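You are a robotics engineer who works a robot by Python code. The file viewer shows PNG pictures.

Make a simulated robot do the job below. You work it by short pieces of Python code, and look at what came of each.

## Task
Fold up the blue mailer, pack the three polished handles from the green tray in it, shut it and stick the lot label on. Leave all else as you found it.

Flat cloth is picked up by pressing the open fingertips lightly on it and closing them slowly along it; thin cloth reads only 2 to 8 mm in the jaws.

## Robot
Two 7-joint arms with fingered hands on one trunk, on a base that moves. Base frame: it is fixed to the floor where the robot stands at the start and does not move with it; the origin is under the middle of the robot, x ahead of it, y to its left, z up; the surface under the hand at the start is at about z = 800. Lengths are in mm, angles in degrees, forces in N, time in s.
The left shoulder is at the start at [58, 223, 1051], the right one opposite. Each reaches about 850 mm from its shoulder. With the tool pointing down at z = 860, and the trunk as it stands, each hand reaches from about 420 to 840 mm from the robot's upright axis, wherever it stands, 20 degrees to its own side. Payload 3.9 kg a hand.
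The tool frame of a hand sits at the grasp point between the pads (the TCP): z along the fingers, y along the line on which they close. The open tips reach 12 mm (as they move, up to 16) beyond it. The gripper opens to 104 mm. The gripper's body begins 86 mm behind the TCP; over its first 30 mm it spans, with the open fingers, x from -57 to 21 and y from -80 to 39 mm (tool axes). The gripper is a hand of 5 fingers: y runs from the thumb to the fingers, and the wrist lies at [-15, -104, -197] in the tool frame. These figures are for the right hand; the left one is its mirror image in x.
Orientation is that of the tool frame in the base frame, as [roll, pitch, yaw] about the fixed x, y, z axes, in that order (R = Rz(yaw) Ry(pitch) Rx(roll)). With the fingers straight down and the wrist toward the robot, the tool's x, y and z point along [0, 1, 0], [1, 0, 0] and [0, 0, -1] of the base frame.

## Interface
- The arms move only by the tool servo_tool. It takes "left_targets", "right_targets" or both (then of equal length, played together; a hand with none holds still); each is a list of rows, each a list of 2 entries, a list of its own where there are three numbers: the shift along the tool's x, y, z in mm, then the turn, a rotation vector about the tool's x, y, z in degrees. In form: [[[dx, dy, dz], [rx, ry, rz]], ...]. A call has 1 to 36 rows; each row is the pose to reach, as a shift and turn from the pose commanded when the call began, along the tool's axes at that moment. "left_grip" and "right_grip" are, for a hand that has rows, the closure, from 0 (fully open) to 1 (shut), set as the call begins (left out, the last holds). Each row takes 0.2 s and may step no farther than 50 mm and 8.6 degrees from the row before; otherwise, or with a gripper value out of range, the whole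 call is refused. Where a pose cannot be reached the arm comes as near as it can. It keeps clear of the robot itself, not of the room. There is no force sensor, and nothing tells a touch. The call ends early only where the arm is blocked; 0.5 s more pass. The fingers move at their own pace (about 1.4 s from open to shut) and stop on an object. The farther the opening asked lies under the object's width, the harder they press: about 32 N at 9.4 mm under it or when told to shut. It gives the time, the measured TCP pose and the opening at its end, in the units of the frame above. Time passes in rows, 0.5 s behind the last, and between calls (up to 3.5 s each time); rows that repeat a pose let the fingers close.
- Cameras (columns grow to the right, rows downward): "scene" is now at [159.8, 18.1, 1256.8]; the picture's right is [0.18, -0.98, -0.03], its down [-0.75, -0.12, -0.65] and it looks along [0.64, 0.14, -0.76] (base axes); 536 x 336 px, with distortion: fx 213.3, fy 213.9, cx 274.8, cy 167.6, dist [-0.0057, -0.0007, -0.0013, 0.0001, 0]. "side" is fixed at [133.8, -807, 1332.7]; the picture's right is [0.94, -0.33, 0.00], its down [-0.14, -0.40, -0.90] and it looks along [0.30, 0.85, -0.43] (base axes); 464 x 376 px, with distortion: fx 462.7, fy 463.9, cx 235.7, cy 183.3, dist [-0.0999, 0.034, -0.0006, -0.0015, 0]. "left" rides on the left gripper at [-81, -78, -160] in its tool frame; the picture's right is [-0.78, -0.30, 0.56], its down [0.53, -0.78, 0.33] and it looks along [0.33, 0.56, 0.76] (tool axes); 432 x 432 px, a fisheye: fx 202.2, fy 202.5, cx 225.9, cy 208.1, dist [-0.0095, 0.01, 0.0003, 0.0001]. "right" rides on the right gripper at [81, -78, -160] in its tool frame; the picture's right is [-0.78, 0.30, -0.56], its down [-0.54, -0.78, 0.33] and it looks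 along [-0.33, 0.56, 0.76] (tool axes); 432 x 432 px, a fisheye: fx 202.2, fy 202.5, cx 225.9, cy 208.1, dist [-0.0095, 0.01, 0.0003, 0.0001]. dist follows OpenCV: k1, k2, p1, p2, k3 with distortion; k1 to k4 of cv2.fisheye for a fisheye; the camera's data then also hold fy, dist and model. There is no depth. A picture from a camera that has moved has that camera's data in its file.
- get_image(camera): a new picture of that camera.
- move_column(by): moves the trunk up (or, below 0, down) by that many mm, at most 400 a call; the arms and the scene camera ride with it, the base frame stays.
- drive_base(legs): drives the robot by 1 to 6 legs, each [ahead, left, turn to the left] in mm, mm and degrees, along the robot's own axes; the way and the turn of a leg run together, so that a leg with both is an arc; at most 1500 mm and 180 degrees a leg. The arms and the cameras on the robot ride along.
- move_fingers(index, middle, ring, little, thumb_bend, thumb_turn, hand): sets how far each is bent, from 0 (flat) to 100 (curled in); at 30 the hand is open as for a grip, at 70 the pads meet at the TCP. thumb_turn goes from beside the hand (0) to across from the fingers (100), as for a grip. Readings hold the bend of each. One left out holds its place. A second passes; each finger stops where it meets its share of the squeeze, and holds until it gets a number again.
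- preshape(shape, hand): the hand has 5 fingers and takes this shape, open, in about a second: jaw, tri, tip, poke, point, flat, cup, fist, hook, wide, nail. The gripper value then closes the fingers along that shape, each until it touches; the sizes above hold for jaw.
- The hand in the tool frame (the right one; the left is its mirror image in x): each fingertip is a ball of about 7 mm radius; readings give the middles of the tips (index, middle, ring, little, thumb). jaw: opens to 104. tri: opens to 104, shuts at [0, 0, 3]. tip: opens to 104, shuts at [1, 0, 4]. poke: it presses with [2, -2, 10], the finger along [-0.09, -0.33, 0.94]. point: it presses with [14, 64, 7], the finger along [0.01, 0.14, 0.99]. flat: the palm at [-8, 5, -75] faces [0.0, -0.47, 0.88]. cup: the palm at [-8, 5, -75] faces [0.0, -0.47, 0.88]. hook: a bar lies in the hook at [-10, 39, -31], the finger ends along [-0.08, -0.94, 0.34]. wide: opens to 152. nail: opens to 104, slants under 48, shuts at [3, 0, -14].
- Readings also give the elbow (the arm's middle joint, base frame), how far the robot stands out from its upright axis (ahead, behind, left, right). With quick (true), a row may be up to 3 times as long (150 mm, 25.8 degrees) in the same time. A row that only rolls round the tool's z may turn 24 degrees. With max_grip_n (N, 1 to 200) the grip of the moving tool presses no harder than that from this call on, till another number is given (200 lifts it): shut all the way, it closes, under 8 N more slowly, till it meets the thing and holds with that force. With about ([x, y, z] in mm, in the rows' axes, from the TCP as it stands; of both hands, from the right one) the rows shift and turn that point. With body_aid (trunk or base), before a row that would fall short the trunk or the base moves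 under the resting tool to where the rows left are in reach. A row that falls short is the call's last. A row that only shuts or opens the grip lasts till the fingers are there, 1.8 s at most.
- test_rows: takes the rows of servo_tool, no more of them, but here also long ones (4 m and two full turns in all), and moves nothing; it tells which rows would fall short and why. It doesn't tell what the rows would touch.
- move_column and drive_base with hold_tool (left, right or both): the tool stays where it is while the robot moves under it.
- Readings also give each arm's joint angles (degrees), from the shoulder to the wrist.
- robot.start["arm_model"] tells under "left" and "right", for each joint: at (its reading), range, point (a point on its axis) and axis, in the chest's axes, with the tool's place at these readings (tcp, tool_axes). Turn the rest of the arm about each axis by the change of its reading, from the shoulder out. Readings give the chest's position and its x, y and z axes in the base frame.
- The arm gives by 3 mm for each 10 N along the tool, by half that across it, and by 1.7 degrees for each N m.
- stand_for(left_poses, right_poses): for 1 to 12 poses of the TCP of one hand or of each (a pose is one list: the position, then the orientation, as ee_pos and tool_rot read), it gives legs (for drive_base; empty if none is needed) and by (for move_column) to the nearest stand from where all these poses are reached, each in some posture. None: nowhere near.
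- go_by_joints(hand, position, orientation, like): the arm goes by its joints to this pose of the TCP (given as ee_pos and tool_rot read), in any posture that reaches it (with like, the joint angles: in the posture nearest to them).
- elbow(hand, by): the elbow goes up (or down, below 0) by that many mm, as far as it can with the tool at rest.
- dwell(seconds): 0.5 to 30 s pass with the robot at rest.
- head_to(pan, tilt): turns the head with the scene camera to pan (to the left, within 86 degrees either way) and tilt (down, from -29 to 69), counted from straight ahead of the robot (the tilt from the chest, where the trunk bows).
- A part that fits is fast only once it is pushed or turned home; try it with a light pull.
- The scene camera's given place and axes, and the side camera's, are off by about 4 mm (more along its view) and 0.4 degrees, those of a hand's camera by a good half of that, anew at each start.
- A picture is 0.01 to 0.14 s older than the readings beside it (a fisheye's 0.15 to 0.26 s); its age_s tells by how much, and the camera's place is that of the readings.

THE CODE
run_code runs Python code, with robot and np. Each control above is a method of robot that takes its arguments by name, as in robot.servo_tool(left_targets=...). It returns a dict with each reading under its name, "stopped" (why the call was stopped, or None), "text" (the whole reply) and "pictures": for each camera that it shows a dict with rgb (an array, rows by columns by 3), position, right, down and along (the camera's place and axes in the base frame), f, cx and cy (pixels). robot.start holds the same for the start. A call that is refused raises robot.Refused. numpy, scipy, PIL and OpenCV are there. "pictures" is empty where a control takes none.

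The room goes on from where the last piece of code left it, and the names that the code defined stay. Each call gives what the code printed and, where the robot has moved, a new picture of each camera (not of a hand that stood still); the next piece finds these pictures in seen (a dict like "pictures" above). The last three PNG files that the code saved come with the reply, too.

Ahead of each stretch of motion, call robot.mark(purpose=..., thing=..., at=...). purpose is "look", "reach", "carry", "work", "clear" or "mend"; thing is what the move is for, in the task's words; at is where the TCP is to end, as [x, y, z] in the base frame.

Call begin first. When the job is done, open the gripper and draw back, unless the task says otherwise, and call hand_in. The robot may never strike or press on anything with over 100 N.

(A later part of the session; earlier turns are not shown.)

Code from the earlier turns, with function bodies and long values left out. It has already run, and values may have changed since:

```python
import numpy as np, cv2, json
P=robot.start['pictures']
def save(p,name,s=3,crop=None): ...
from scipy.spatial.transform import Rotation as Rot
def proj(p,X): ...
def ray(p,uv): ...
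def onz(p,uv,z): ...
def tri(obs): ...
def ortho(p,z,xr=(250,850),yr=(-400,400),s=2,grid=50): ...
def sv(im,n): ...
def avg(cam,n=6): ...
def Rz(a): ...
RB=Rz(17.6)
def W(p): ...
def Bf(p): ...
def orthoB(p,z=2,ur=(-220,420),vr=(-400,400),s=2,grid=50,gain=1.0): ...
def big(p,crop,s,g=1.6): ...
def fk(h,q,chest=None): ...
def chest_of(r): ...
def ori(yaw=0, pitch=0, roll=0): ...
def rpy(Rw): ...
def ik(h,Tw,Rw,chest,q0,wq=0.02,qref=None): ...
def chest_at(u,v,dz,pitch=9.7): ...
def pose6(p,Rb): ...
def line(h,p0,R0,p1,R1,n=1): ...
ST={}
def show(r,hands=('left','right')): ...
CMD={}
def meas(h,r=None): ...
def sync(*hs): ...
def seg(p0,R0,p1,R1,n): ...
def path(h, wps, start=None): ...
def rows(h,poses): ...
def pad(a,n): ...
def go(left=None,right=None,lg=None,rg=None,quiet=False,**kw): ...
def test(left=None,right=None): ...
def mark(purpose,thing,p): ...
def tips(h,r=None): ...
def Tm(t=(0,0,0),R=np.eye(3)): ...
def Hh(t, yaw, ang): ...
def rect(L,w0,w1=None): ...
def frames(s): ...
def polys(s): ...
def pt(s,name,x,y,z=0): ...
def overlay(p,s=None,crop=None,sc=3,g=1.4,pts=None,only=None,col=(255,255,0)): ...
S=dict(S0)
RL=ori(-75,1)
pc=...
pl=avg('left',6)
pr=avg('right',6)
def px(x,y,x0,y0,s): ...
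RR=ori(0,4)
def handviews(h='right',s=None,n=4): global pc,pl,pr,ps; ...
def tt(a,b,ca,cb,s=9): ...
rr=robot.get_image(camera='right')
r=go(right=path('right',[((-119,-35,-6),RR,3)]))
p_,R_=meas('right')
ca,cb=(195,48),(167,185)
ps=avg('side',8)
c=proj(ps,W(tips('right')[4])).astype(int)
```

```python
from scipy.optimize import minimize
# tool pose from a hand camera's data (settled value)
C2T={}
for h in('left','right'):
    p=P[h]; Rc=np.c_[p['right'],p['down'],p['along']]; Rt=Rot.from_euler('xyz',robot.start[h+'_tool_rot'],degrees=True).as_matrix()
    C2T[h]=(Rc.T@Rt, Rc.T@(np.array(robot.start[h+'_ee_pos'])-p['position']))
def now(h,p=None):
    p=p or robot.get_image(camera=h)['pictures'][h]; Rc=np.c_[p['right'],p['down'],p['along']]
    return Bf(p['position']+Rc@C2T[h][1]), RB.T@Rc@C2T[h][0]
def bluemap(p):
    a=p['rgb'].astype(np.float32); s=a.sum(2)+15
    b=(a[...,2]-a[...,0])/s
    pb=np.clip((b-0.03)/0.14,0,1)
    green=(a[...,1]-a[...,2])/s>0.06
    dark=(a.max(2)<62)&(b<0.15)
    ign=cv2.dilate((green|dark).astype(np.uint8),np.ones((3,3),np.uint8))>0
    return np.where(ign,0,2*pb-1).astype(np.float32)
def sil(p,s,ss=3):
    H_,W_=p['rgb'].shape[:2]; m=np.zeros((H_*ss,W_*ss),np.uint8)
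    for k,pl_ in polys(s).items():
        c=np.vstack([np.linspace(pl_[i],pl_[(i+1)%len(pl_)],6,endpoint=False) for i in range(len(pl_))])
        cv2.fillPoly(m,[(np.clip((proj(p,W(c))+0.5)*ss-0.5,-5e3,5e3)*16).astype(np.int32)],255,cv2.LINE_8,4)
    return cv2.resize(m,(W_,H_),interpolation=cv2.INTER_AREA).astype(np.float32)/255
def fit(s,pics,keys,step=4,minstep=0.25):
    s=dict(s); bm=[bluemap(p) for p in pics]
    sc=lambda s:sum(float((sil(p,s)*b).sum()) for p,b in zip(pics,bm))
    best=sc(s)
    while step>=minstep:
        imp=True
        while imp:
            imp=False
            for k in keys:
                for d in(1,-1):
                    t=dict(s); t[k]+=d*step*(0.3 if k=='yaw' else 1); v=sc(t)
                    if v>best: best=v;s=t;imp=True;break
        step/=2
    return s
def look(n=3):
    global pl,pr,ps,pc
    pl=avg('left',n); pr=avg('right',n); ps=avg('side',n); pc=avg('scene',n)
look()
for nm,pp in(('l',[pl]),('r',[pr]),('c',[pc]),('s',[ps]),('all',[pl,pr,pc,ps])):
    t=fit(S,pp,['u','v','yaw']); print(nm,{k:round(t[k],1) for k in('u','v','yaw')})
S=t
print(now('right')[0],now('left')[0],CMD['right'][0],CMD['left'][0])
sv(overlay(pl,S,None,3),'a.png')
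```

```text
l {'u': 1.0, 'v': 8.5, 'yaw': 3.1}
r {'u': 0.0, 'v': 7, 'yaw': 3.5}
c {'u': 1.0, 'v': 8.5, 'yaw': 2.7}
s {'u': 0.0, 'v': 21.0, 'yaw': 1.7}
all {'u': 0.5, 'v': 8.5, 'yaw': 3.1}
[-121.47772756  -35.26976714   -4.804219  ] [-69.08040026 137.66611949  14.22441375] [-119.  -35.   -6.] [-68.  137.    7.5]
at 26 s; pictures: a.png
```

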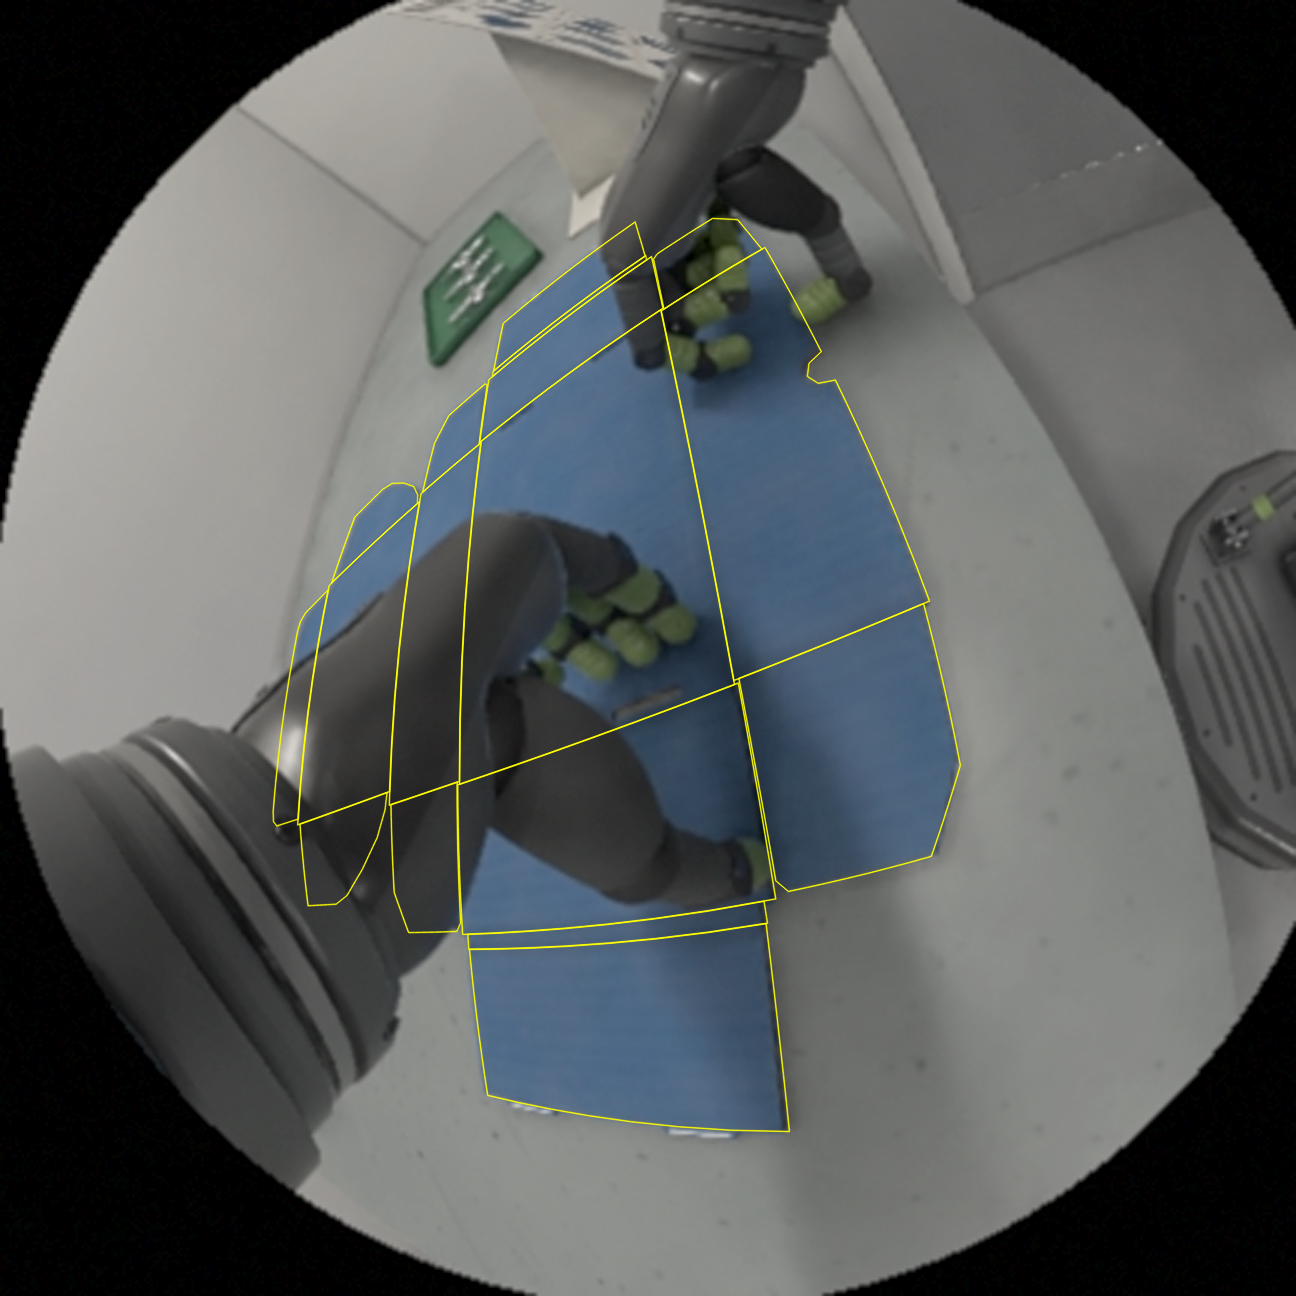

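```python
mark('mend','front wall of the blue mailer',(-115,-35,8))
r=go(right=path('right',[((-117,-35,-2),RR,2),((-114,-35,8),RR,3)]))
print(r['right_fingertips'],r['right_bend']); print(np.round(tips('right'),1))
handviews(); print(now('right',pr)[0])
```

```text
{'stopped': None, 'clock': 28.3, 'robot x, y, heading': [-146.2, -21.5, 18.0], 'chest position': [-155.4, -23.4, 1138.5], 'head pan, tilt': [0.0, 44.0]}
right B [-117.1  -35.8    8.7] z [ 0.07 -0.   -1.  ] y [ 1.   -0.    0.07] gap 24.5 fingers q [ 51  38 -67 117  20 -84  69] elbow [-352 -327  161]
   right meas-cmd [-3.1 -0.8  0.7] rot [ 0.  -0.  -0.1]
[[6.8, 14.1, -11.4], [-8.8, -4.2, -46.6], [-25.5, -7.1, -54.3], [-36.4, -8.0, -60.5], [1.1, -24.4, -15.5]] [72.0, 93.0, 95.0, 96.0, 50.0, 100.0]
[[-103.8  -29.    21.1]
 [-124.6  -44.6   54.9]
 [-128.   -61.2   62.4]
 [-129.4  -72.1   68.5]
 [-142.5  -34.6   22.5]]
a.png 188 43
b.png 165 186
[-116.18383667  -35.53913838    9.58949168]
at 28 s; pictures: scene, right, side, a.png, b.png
```

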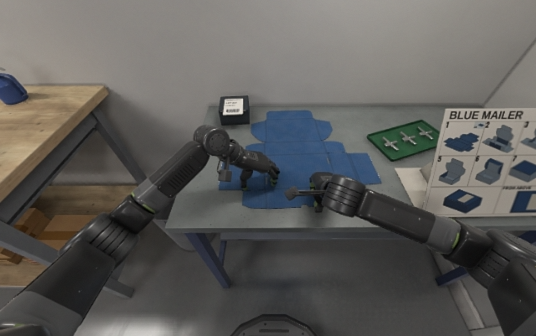

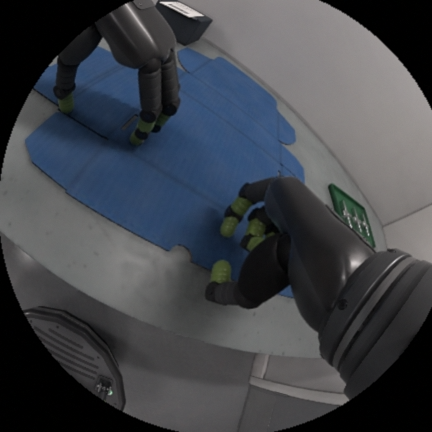

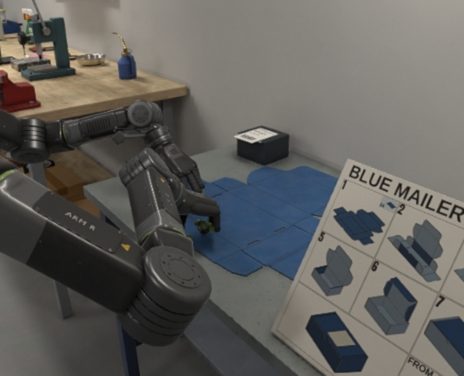

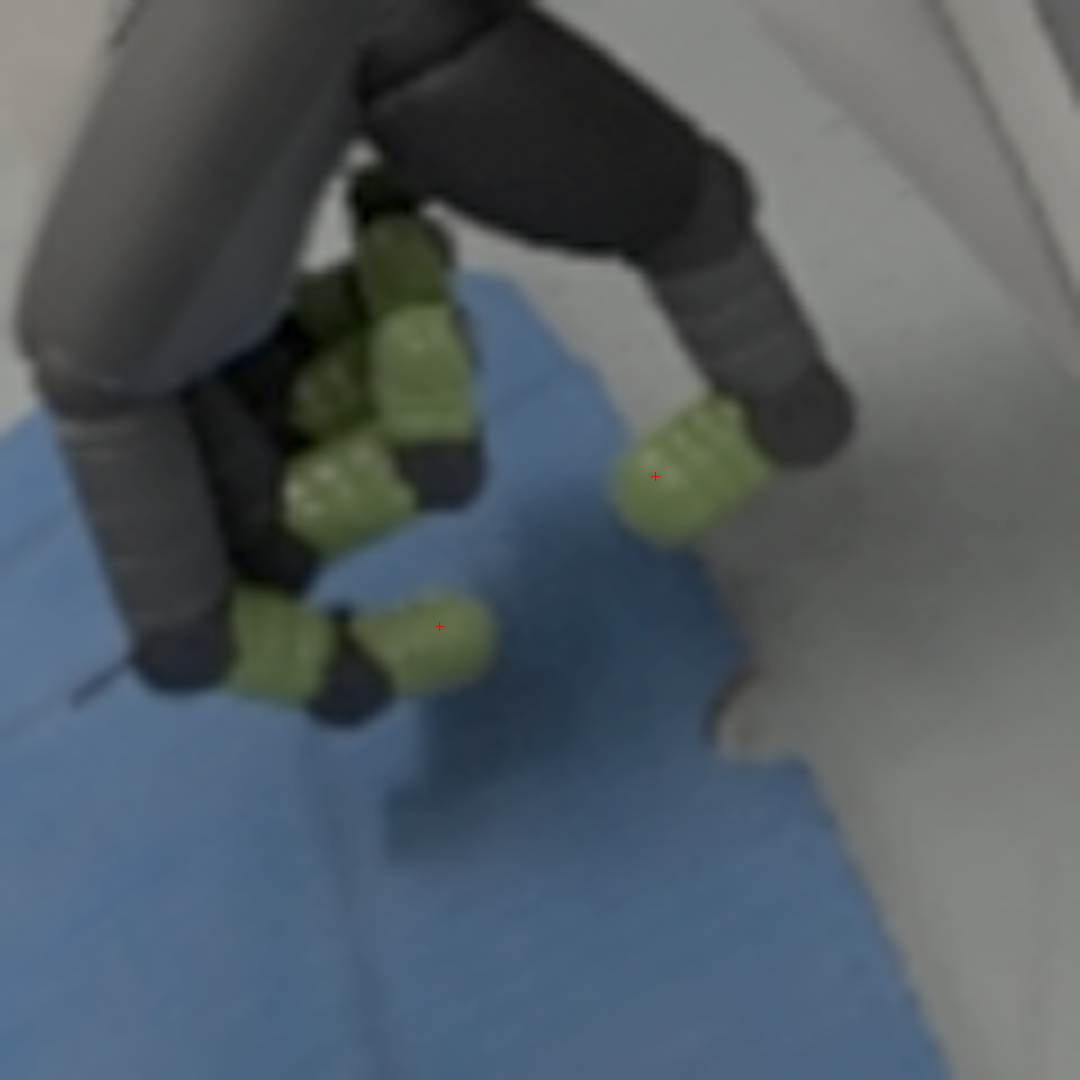

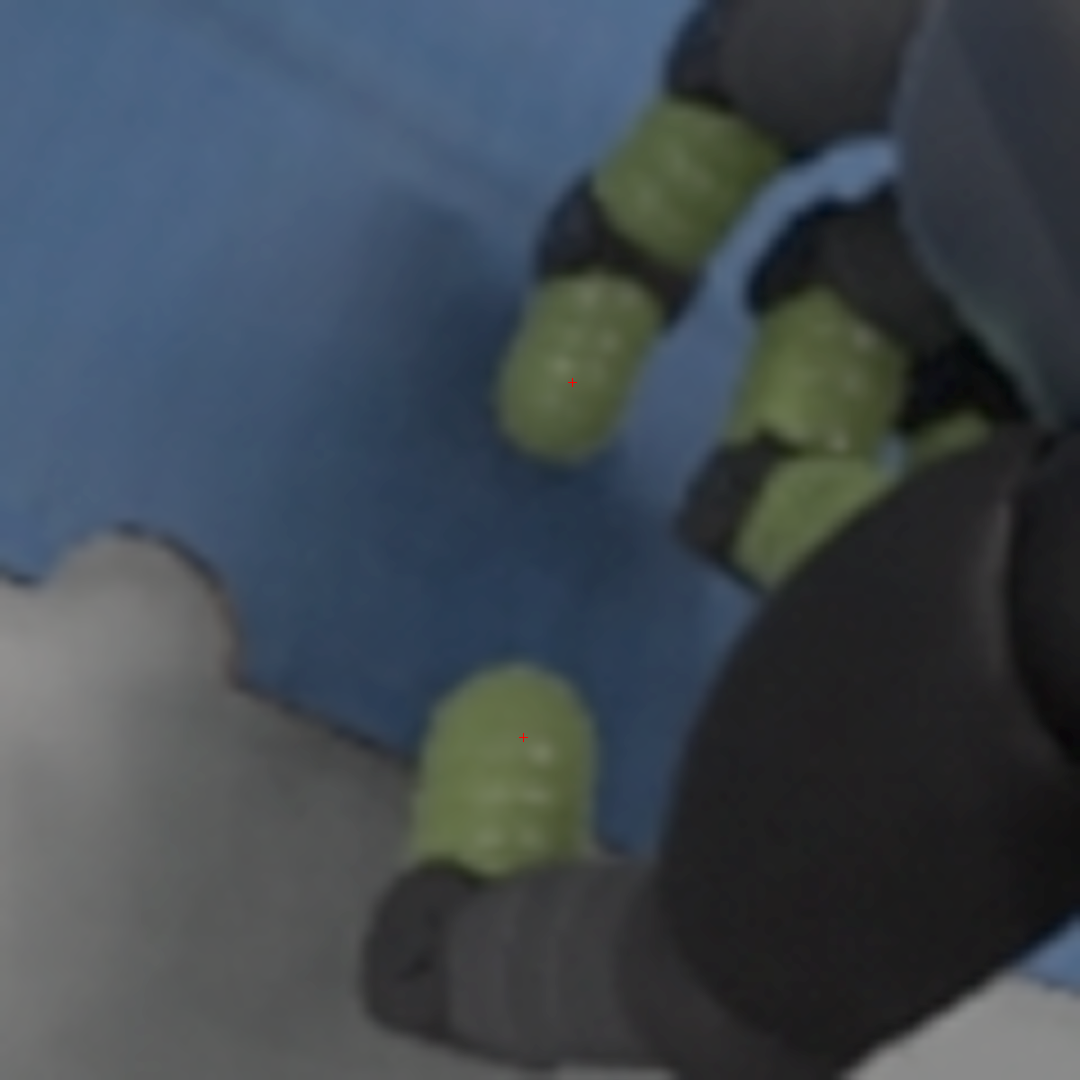

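```python
mark('mend','bottom panel of the blue mailer',(30,55,12))
r=robot.move_fingers(index=95,hand='right'); print(r['right_fingertips'],r['right_bend'])
L=path('left',[((-66,135,26),RL,15),((28,57,26),RL,35),((30,55,7),RL,8)])
Rr=path('right',[((-134,-30,8),RR,8)])
r=go(L,Rr)
print(np.round(tips('left'),1)); print(np.round(tips('right'),1))
look(); S=fit(S,[pl,pr,pc],['u','v','yaw']); print({k:round(S[k],1) for k in('u','v','yaw')})
print(now('right',pr)[0],now('left',pl)[0])
sv(overlay(pl,S,None,3),'a.png'); sv(overlay(pr,S,None,3),'b.png')
```

```text
[[3.5, -14.7, -43.0], [-8.8, -4.2, -46.6], [-25.5, -7.1, -54.3], [-36.4, -8.0, -60.5], [1.1, -24.4, -15.5]] [92.0, 93.0, 95.0, 96.0, 50.0, 100.0]
{'stopped': None, 'clock': 31.8, 'robot x, y, heading': [-146.2, -21.6, 18.0], 'chest position': [-155.2, -25.3, 1139.2], 'head pan, tilt': [0.0, 44.0]}
left B [29.  52.2 14.8] z [ 0.01 -0.01 -1.  ] y [ 0.26 -0.97  0.01] gap 72.8 jaw q [ 69  -1 -47  38  70 -68 -53] elbow [-262  292  210]
right B [-134.2  -33.     9.2] z [ 0.07 -0.   -1.  ] y [ 1.   -0.    0.07] gap 21.1 fingers q [ 50  39 -67 121  19 -86  70] elbow [-360 -327  156]
   left meas-cmd [-1.  -2.8  7.8] rot [ 0.3 -0.3 -0.2]
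   right meas-cmd [-0.2 -3.   1.2] rot [ 0.  -0.  -0.1]
[[34.   9.1 11.5]
 [50.6 12.9 12.7]
 [66.1 16.4 15.2]
 [81.3 20.3 28.9]
 [16.7 96.6 11.2]]
[[-149.1  -28.7   57.5]
 [-141.7  -41.7   55.4]
 [-145.2  -58.4   62.9]
 [-146.5  -69.3   69. ]
 [-159.7  -31.8   23. ]]
{'u': 3.0, 'v': 8.0, 'yaw': 3.5}
[-134.92639723  -32.04150335    8.9564033 ] [30.53026357 52.84542931 15.76225434]
at 32 s; pictures: scene, right, left, side, a.png, b.png
```

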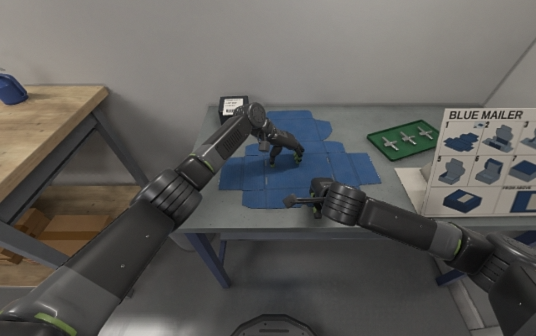

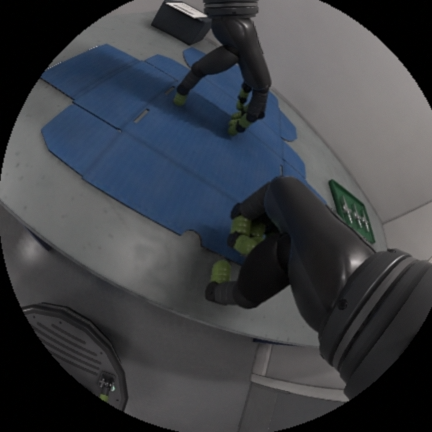

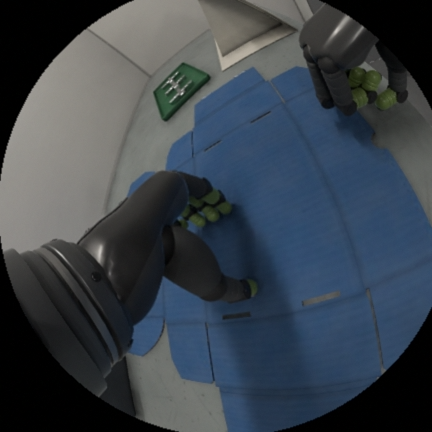

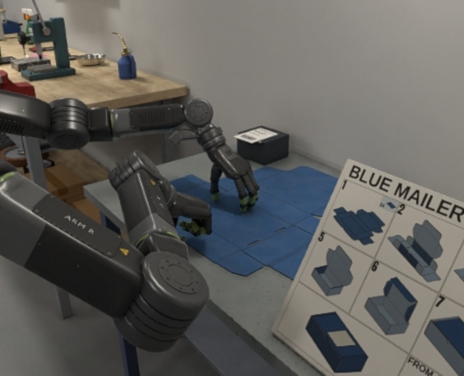

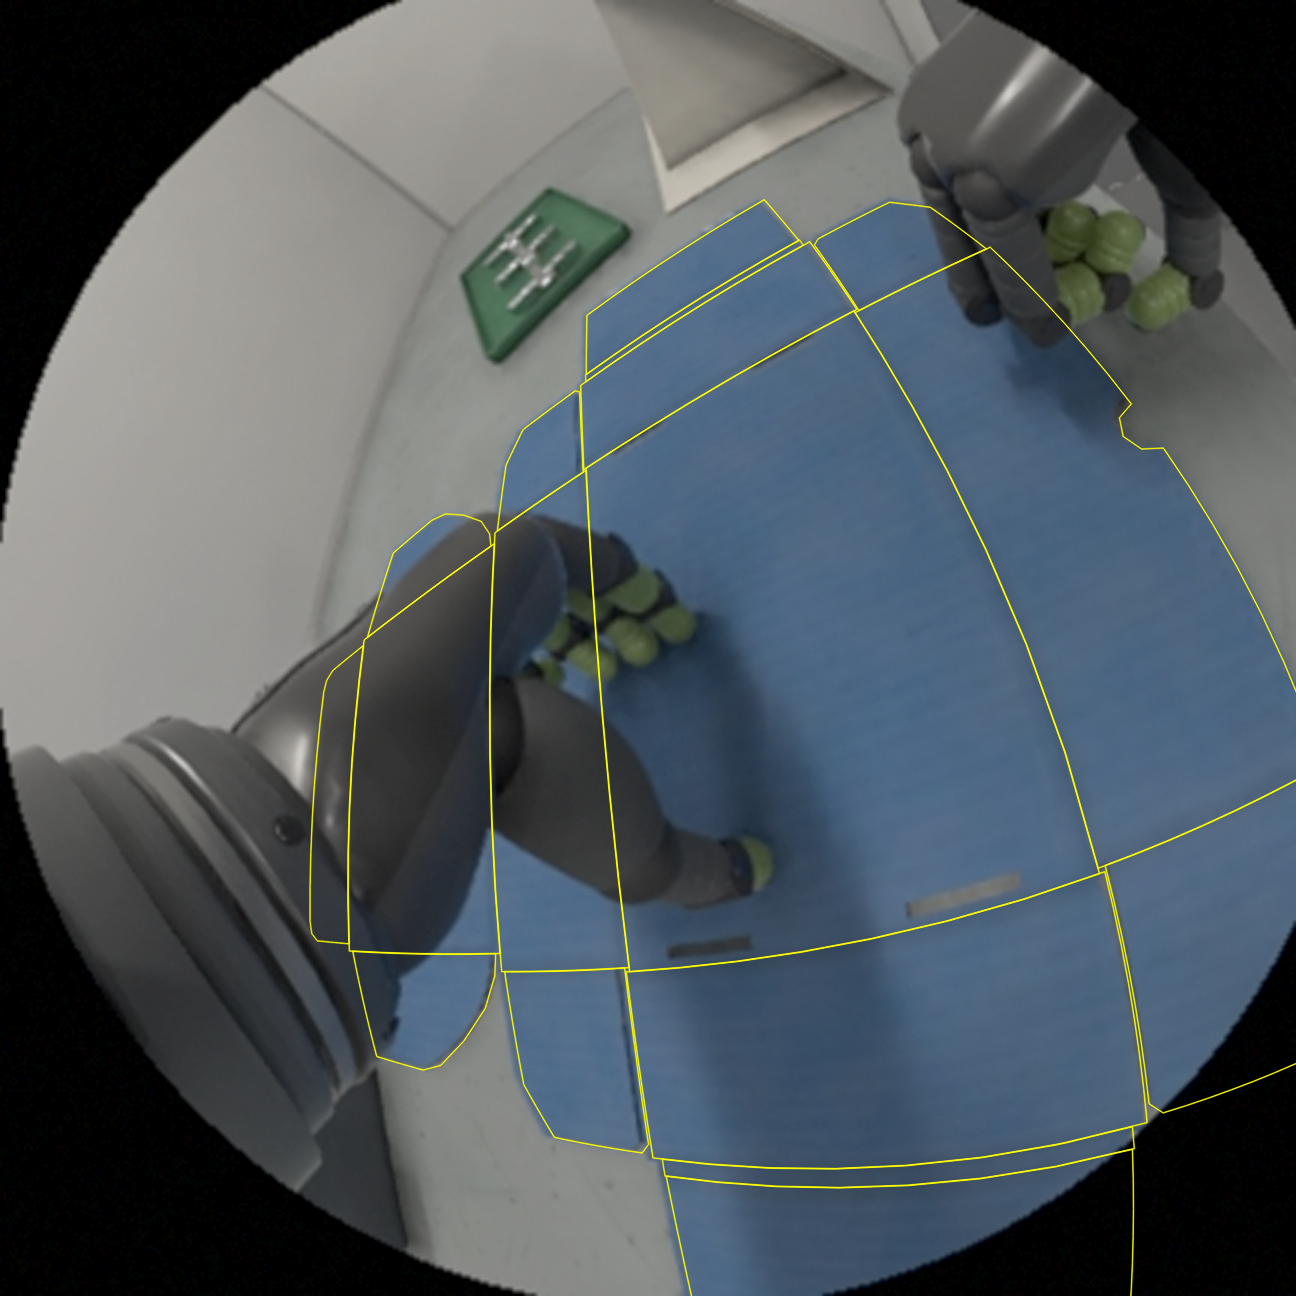

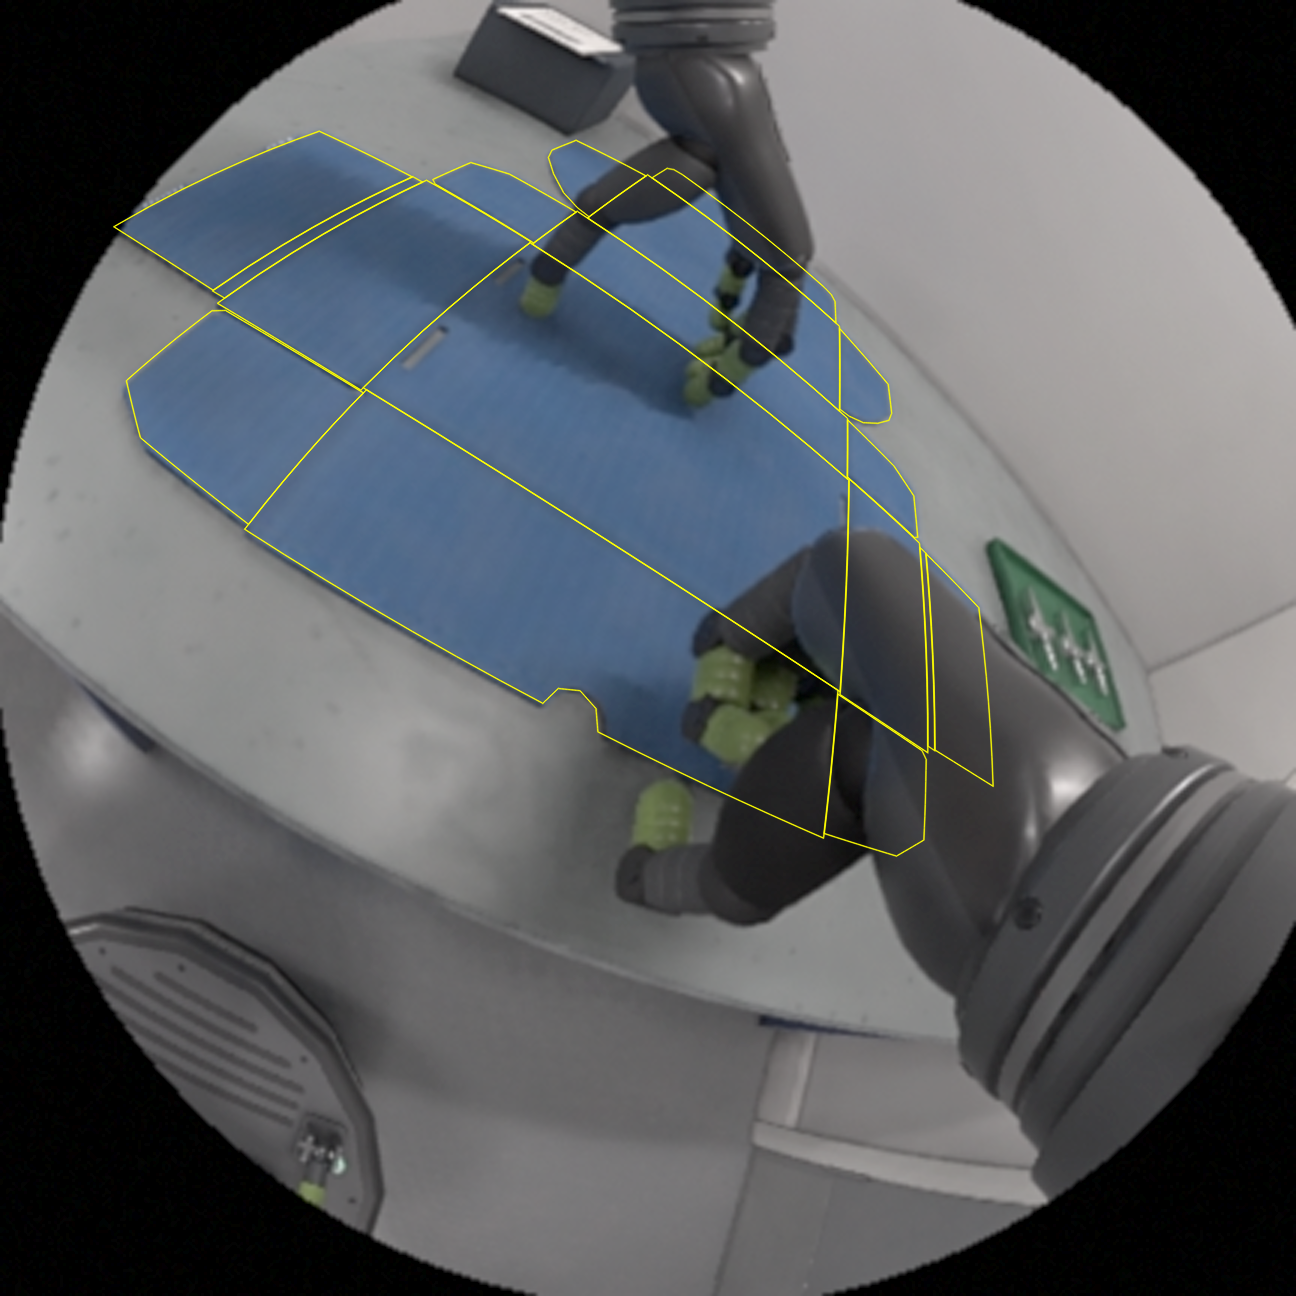

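```python
RR=ori(3.5,4)
mark('work','front wall of the blue mailer',(-109,-30,-5))
r=go(right=path('right',[((-128,-30,-5.5),RR,5),((-108,-29,-5.5),RR,3)]))
handviews(); p_,R_=now('right',pr); print(p_,np.degrees(Rot.from_matrix(R_@RR.T).as_rotvec()))
look(); t=fit(S,[pl,pr,pc],['u','v','yaw','F']); print({k:round(t[k],1) for k in('u','v','yaw','F')})
```

```text
{'stopped': None, 'clock': 34.3, 'robot x, y, heading': [-146.2, -21.6, 18.0], 'chest position': [-155.3, -26.0, 1139.4], 'head pan, tilt': [0.0, 44.0]}
right B [-111.9  -29.9   -5.2] z [ 0.06  0.   -1.  ] y [1.   0.06 0.06] gap 22.6 fingers q [ 50  38 -67 115  20 -80  65] elbow [-358 -324  155]
   right meas-cmd [-3.9 -0.9  0.3] rot [-0.1  0.4  0.1]
a.png 299 47
b.png 173 197
[-110.44957602  -30.91685574   -5.1180559 ] [-0.08257533  0.38049374 -0.14462606]
{'u': 10.0, 'v': 6.2, 'yaw': 5.1, 'F': 0}
at 34 s; pictures: scene, right, side, a.png, b.png
```

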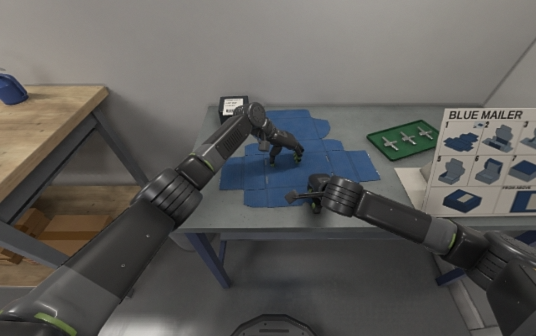

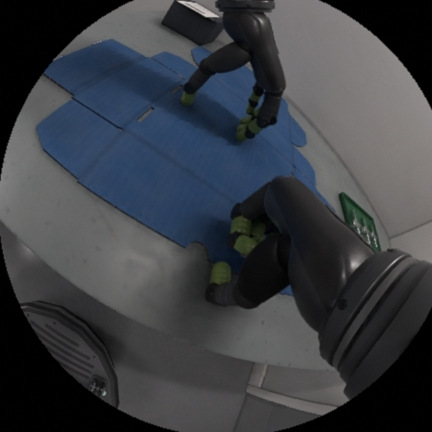

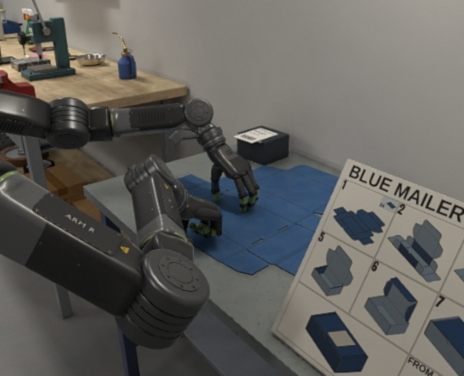

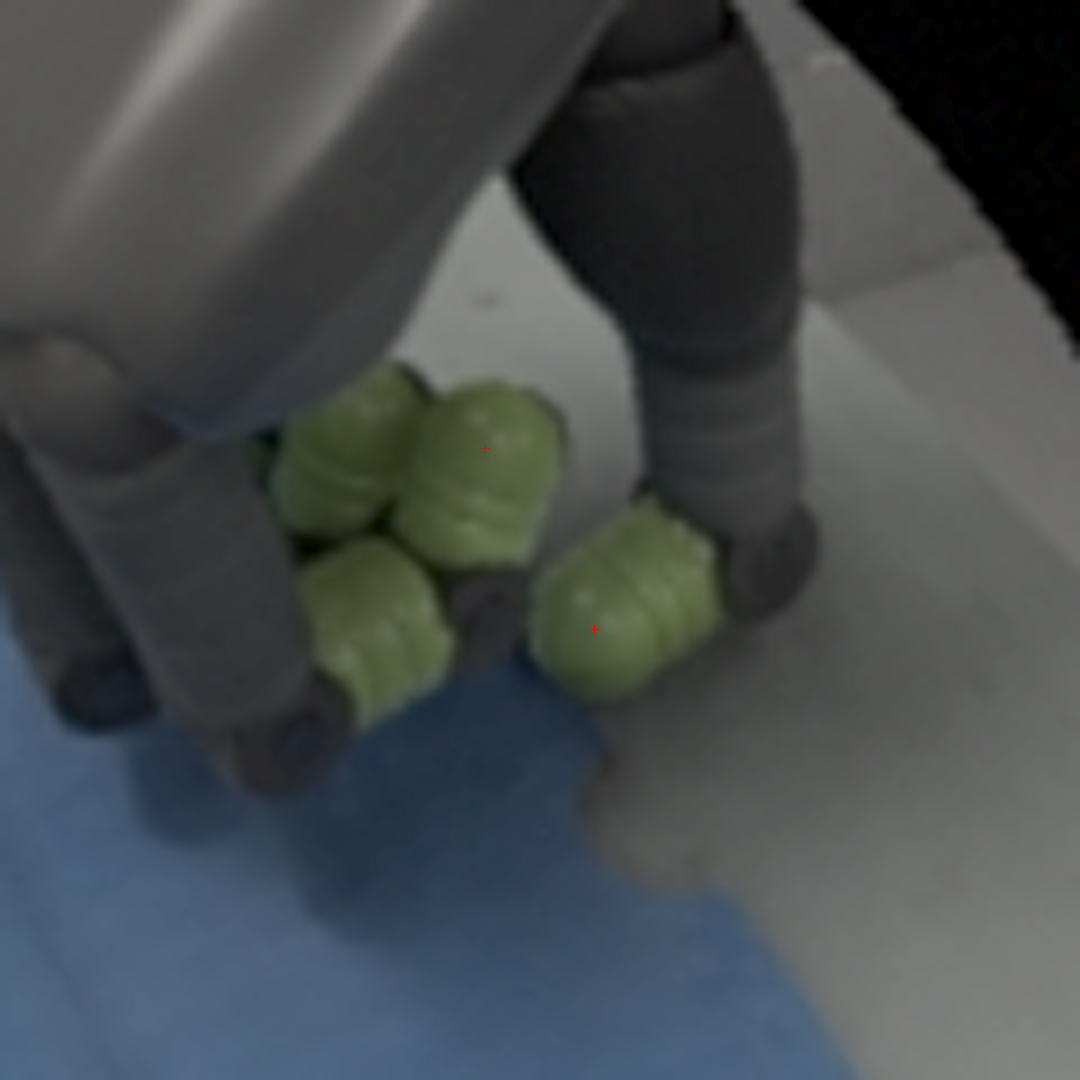

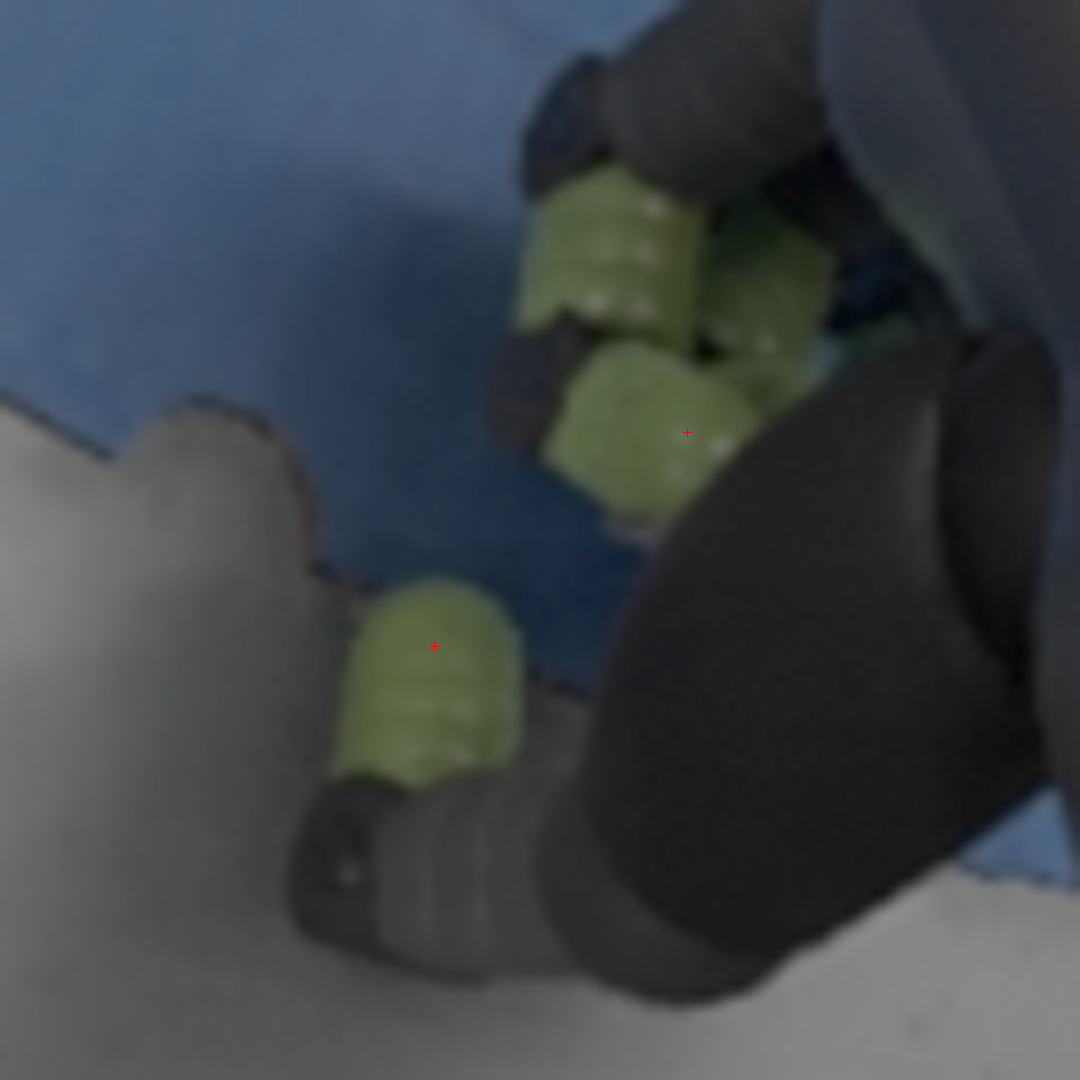

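```python
S=t
look(8)
def pair(X,half=30,sc=14,names=('a.png',),pics=None,s=None,pts=None,g=1.5):
    global CR
    pics=pics or [pl,pr]; ims=[]; CR=[]
    for p in pics:
        c=proj(p,W(X)).astype(int); H_,W_=p['rgb'].shape[:2]
        x0=int(np.clip(c[0]-half,0,W_-2*half)); y0=int(np.clip(c[1]-half,0,H_-2*half))
        ims.append(overlay(p,s,(x0,y0,x0+2*half,y0+2*half),sc,g,pts=pts)); CR.append((p,x0,y0,sc,2*half*sc))
    sv(np.hstack(ims),names[0]); return CR
def tp(cr,*uv):
    obs=[]
    for (x,y) in uv:
        i=int(x//cr[0][4]); p,x0,y0,sc,w=cr[i]; obs.append((p,px(x-i*w,y,x0,y0,sc)))
    X,e=tri(obs); return np.round(Bf(X),1),np.round(e,1).tolist()
c1=pair((0,105,5),45,9,('a.png',)); c2=pair((35,10,8),30,13,('b.png',)); c3=pair((-140,-20,3),30,13,('c.png',))
print(now('left',pl)[0],now('right',pr)[0])
```

```text
[30.86241121 52.72754801 14.64441407] [-110.44957602  -30.91685574   -5.1180559 ]
at 34 s; pictures: a.png, b.png, c.png
```

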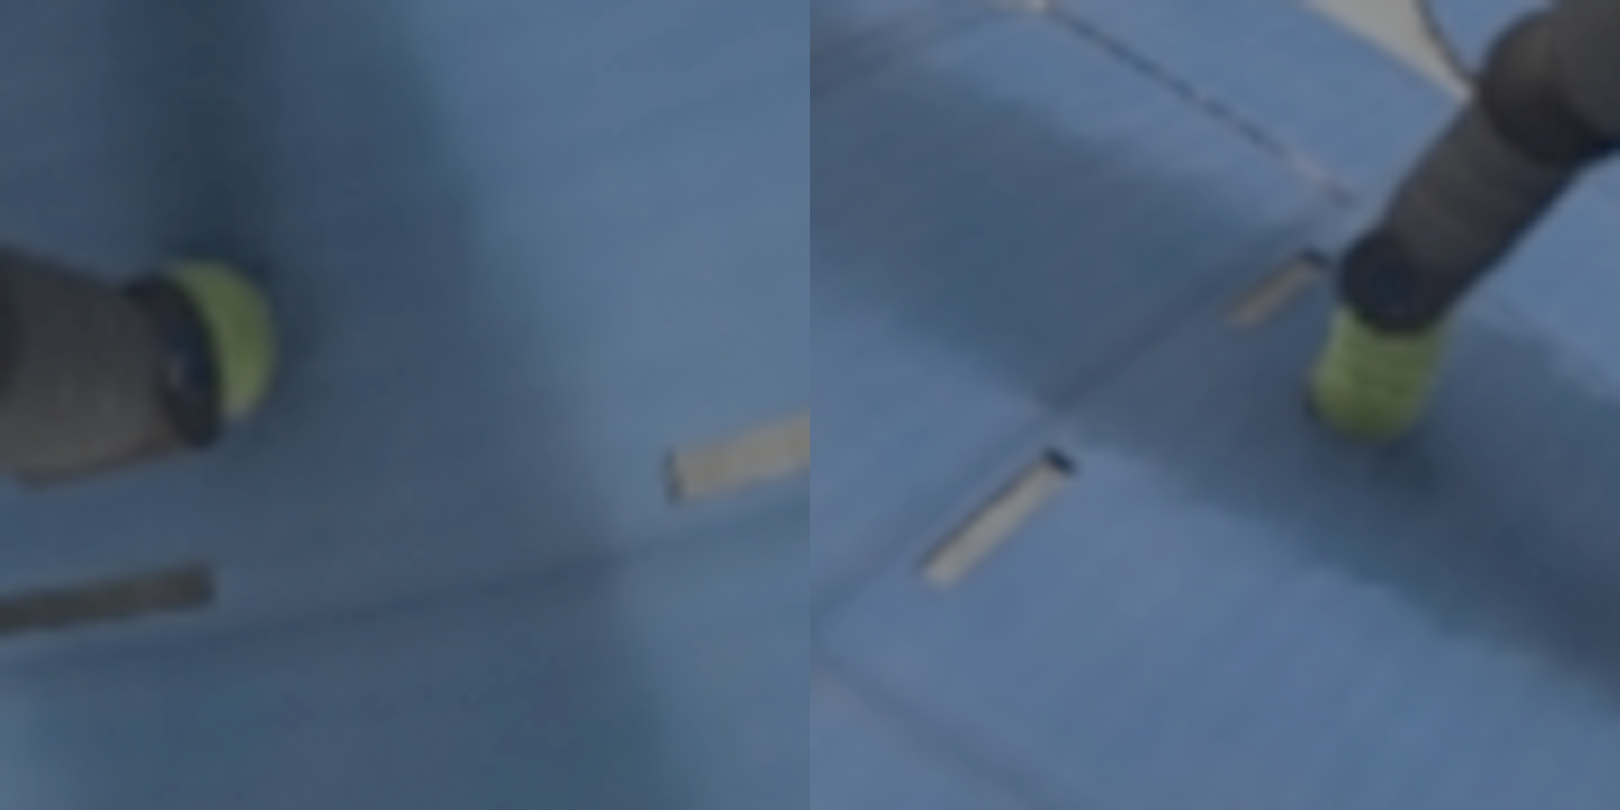

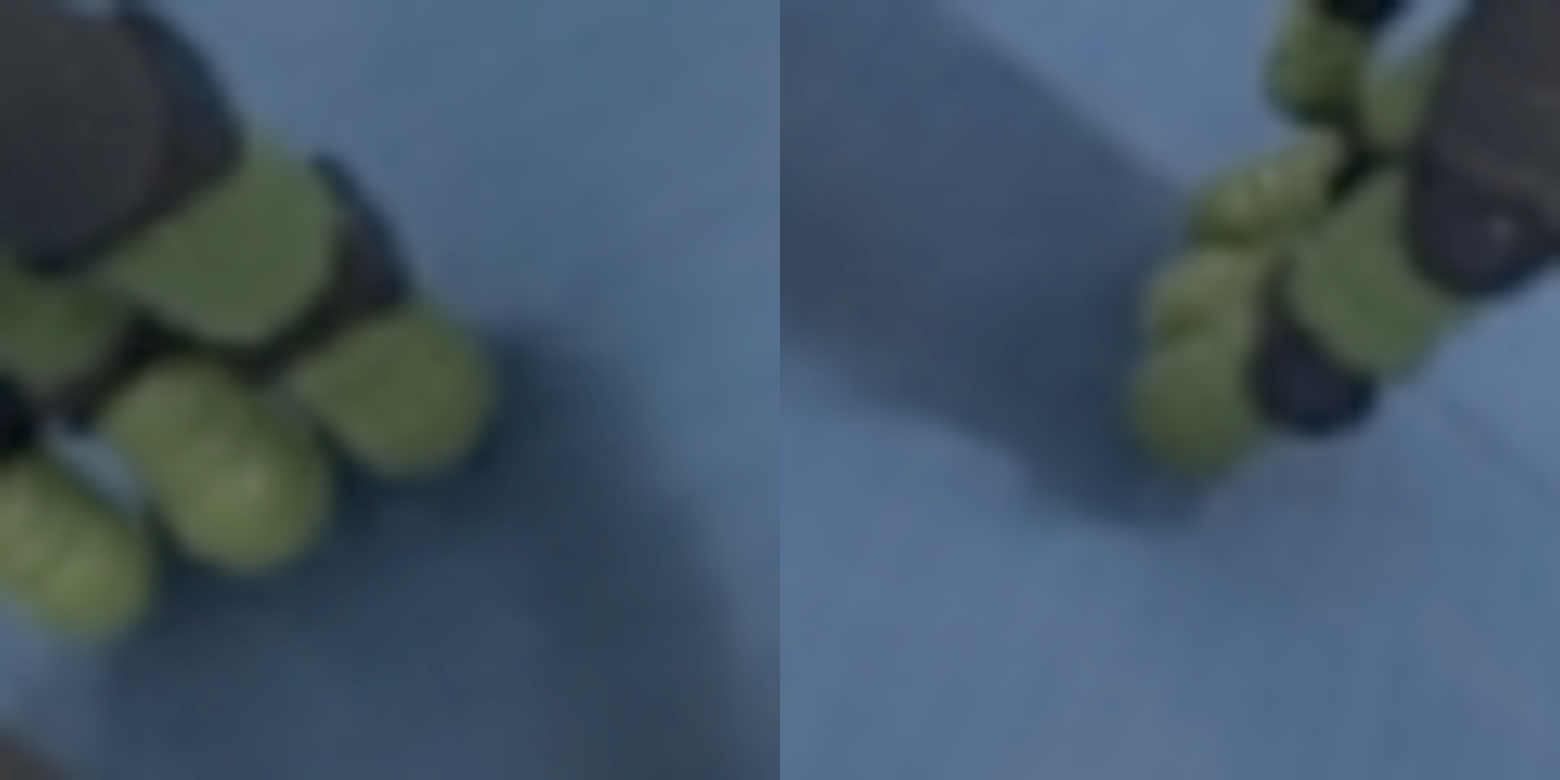

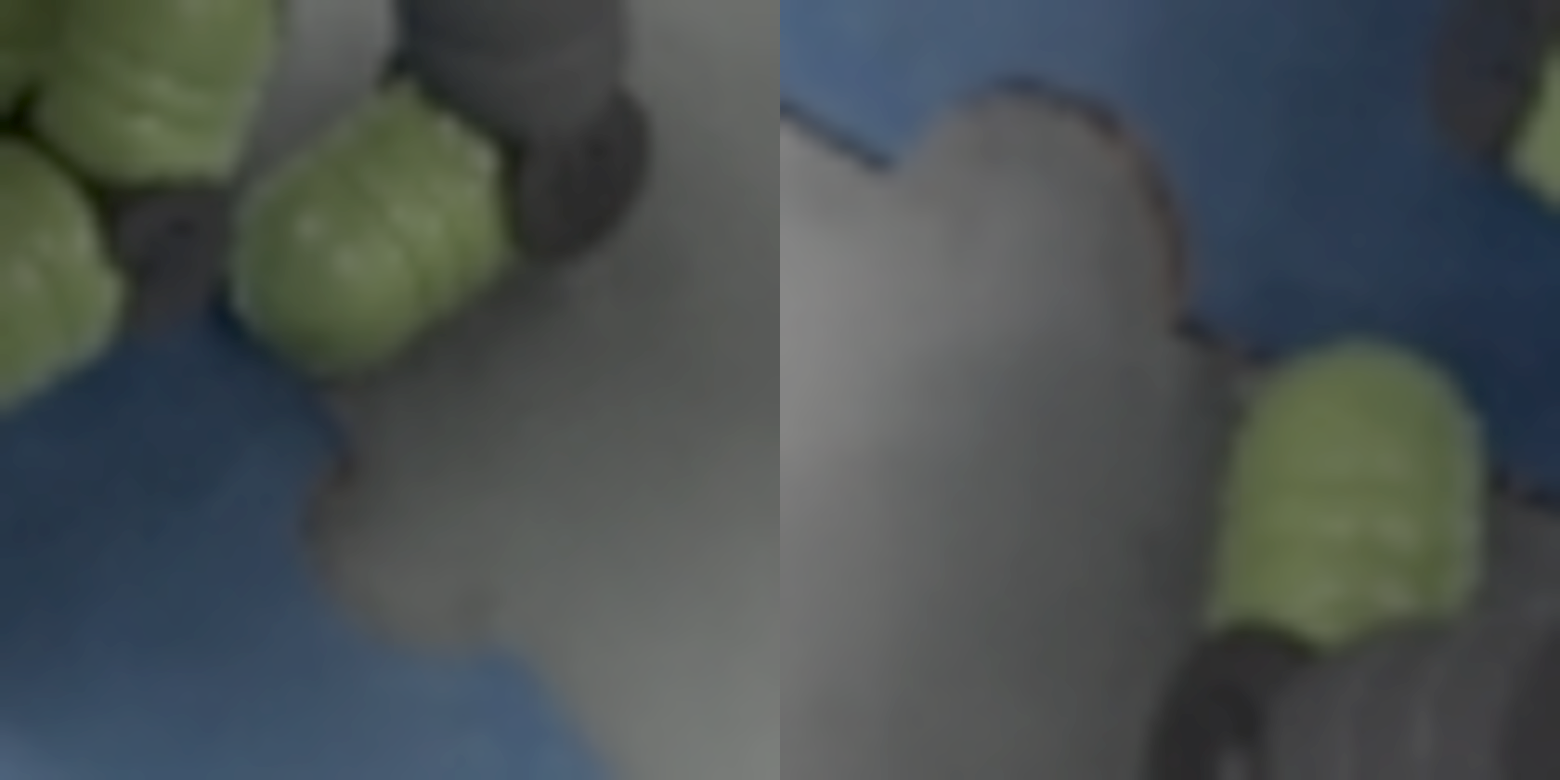

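```python
print('L thumb ball',tp(c1,(200,338),(1372,384)))
print('slot front, far end',tp(c1,(670,475),(1062,456)))
print('slot rear, near end',tp(c1,(210,583),(1238,322)))
print('L index',tp(c2,(410,392),(1197,412)))
print('L middle',tp(c2,(245,488),(1205,318)))
print('R thumb',tp(c3,(335,272),(1358,465)))
print('notch R',tp(c3,(350,455),(1180,318)))
print('notch L',tp(c3,(520,655),(892,160)))
print(ST['left_fingertips'])
```

```text
L thumb ball (array([19.1, 94.2, 10.6]), [[0.0, 0.1], [0.1, 0.0]])
slot front, far end (array([-23.3, 114.9,   1. ]), [[0.2, 0.3], [0.2, 0.1]])
slot rear, near end (array([ 26.6, 119.1,   0.4]), [[-0.2, -0.3], [-0.2, -0.1]])
L index (array([34.6,  9. ,  8.6]), [[-0.2, -0.3], [-0.2, 0.0]])
L middle (array([51.2, 13. ,  9.2]), [[0.2, 0.2], [0.3, 0.0]])
R thumb (array([-139.8,  -31.1,    7.1]), [[-0.2, -0.3], [-0.4, -0.0]])
notch R (array([-1.34e+02, -1.89e+01,  1.00e-01]), [[0.0, 0.0], [0.0, 0.0]])
notch L (array([-136.4,    4.3,    1.6]), [[-0.1, -0.1], [-0.1, -0.0]])
[[-6.2, 42.9, 3.9], [10.8, 43.4, 2.8], [26.7, 44.0, 0.4], [42.5, 44.4, -13.2], [2.0, -43.1, 2.4]]
at 34 s; pictures: none, as the robot has not moved
```

```python
import re
z=[[[0,0,0],[0,0,0]]]
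tr=robot.test_rows(left_targets=z,right_targets=z); print(tr['text']); print([k for k in tr])
for h in('left','right'):
    a=np.array(json.loads(re.search(h+r' fingertips[^:]*: (\[\[.*\]\])',tr['text']).group(1)))
    print(h,np.round(Bf(a),1)); p,Rm=CMD[h]; print(np.round(np.array(ST[h+'_fingertips'])@Rm.T+p,1))
```

```text
every row is in reach
left fingertips at the last pose, as now bent (base frame): [[470.0, 97.0, 806.0], [485.0, 106.0, 807.0], [499.0, 114.0, 810.0], [511.0, 122.0, 823.0], [431.0, 174.0, 806.0]]
right fingertips at the last pose, as now bent (base frame): [[330.0, 13.0, 843.0], [343.0, 4.0, 842.0], [345.0, -13.0, 849.0], [348.0, -23.0, 855.0], [321.0, 6.0, 808.0]]
['stopped', 'text', 'every row is in reach', 'left fingertips at the last pose, as now bent (base frame)', 'right fingertips at the last pose, as now bent (base frame)', 'pictures']
left [[34.  11.2  6. ]
 [51.  15.3  7. ]
 [66.8 18.7 10. ]
 [80.6 22.7 23. ]
 [20.1 96.4  6. ]]
[[35.1 11.9  3.8]
 [51.7 15.8  5. ]
 [67.2 19.4  7.4]
 [82.5 23.3 21. ]
 [20.8 97.1  3.8]]
right [[-124.9  -26.5   43. ]
 [-115.2  -39.    42. ]
 [-118.4  -55.8   49. ]
 [-118.6  -66.2   55. ]
 [-135.5  -30.4    8. ]]
[[-123.1  -25.7   42.8]
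 [-114.9  -38.2   40.7]
 [-117.3  -55.1   48.2]
 [-118.   -66.1   54.3]
 [-134.8  -29.1    7.7]]
at 34 s; pictures: scene, side
```

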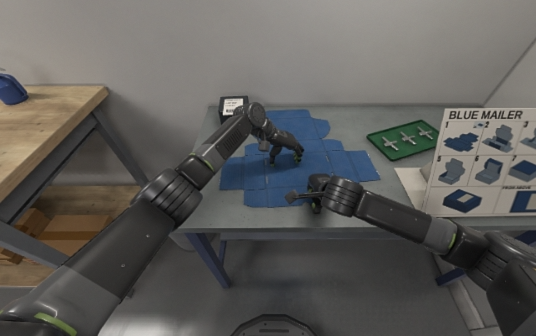

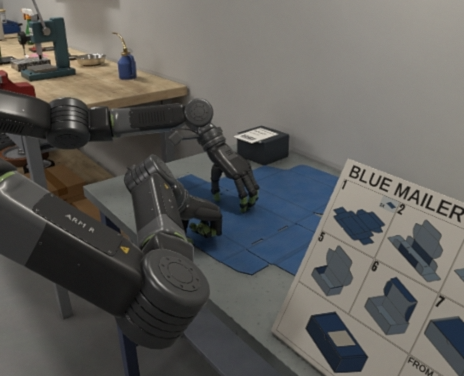

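```python
p0=CMD['right'][0].copy(); fw=Rz(5)@np.array([1,0,0.])
W_=[]
for a in (1.5,3,5,8,11,15,19):
    W_.append((p0+fw*(70-70*np.cos(np.radians(a))+min(a/3,1)*1.5)+[0,0,70*np.sin(np.radians(a))],RR))
mark('work','front wall of the blue mailer',W_[-1][0])
r=go(right=W_)
look(); t=fit(S,[pl,pr,pc],['u','v','yaw','F']); print({k:round(t[k],1) for k in('u','v','yaw','F')})
c3=pair((-135,-20,15),45,9,('c.png',),s=t)
```

```text
{'stopped': None, 'clock': 36.2, 'robot x, y, heading': [-146.1, -21.5, 18.0], 'chest position': [-154.9, -25.1, 1140.2], 'head pan, tilt': [0.0, 44.0]}
right B [-103.3  -29.2   17.8] z [ 0.07  0.   -1.  ] y [1.   0.06 0.07] gap 21.4 fingers q [ 53  38 -65 115  23 -82  64] elbow [-348 -321  167]
   right meas-cmd [-0.6 -0.7  0.5] rot [-0.2  0.2  0.1]
{'u': 10.5, 'v': 6.0, 'yaw': 5.1, 'F': -0.5}
at 36 s; pictures: scene, right, side, c.png
```

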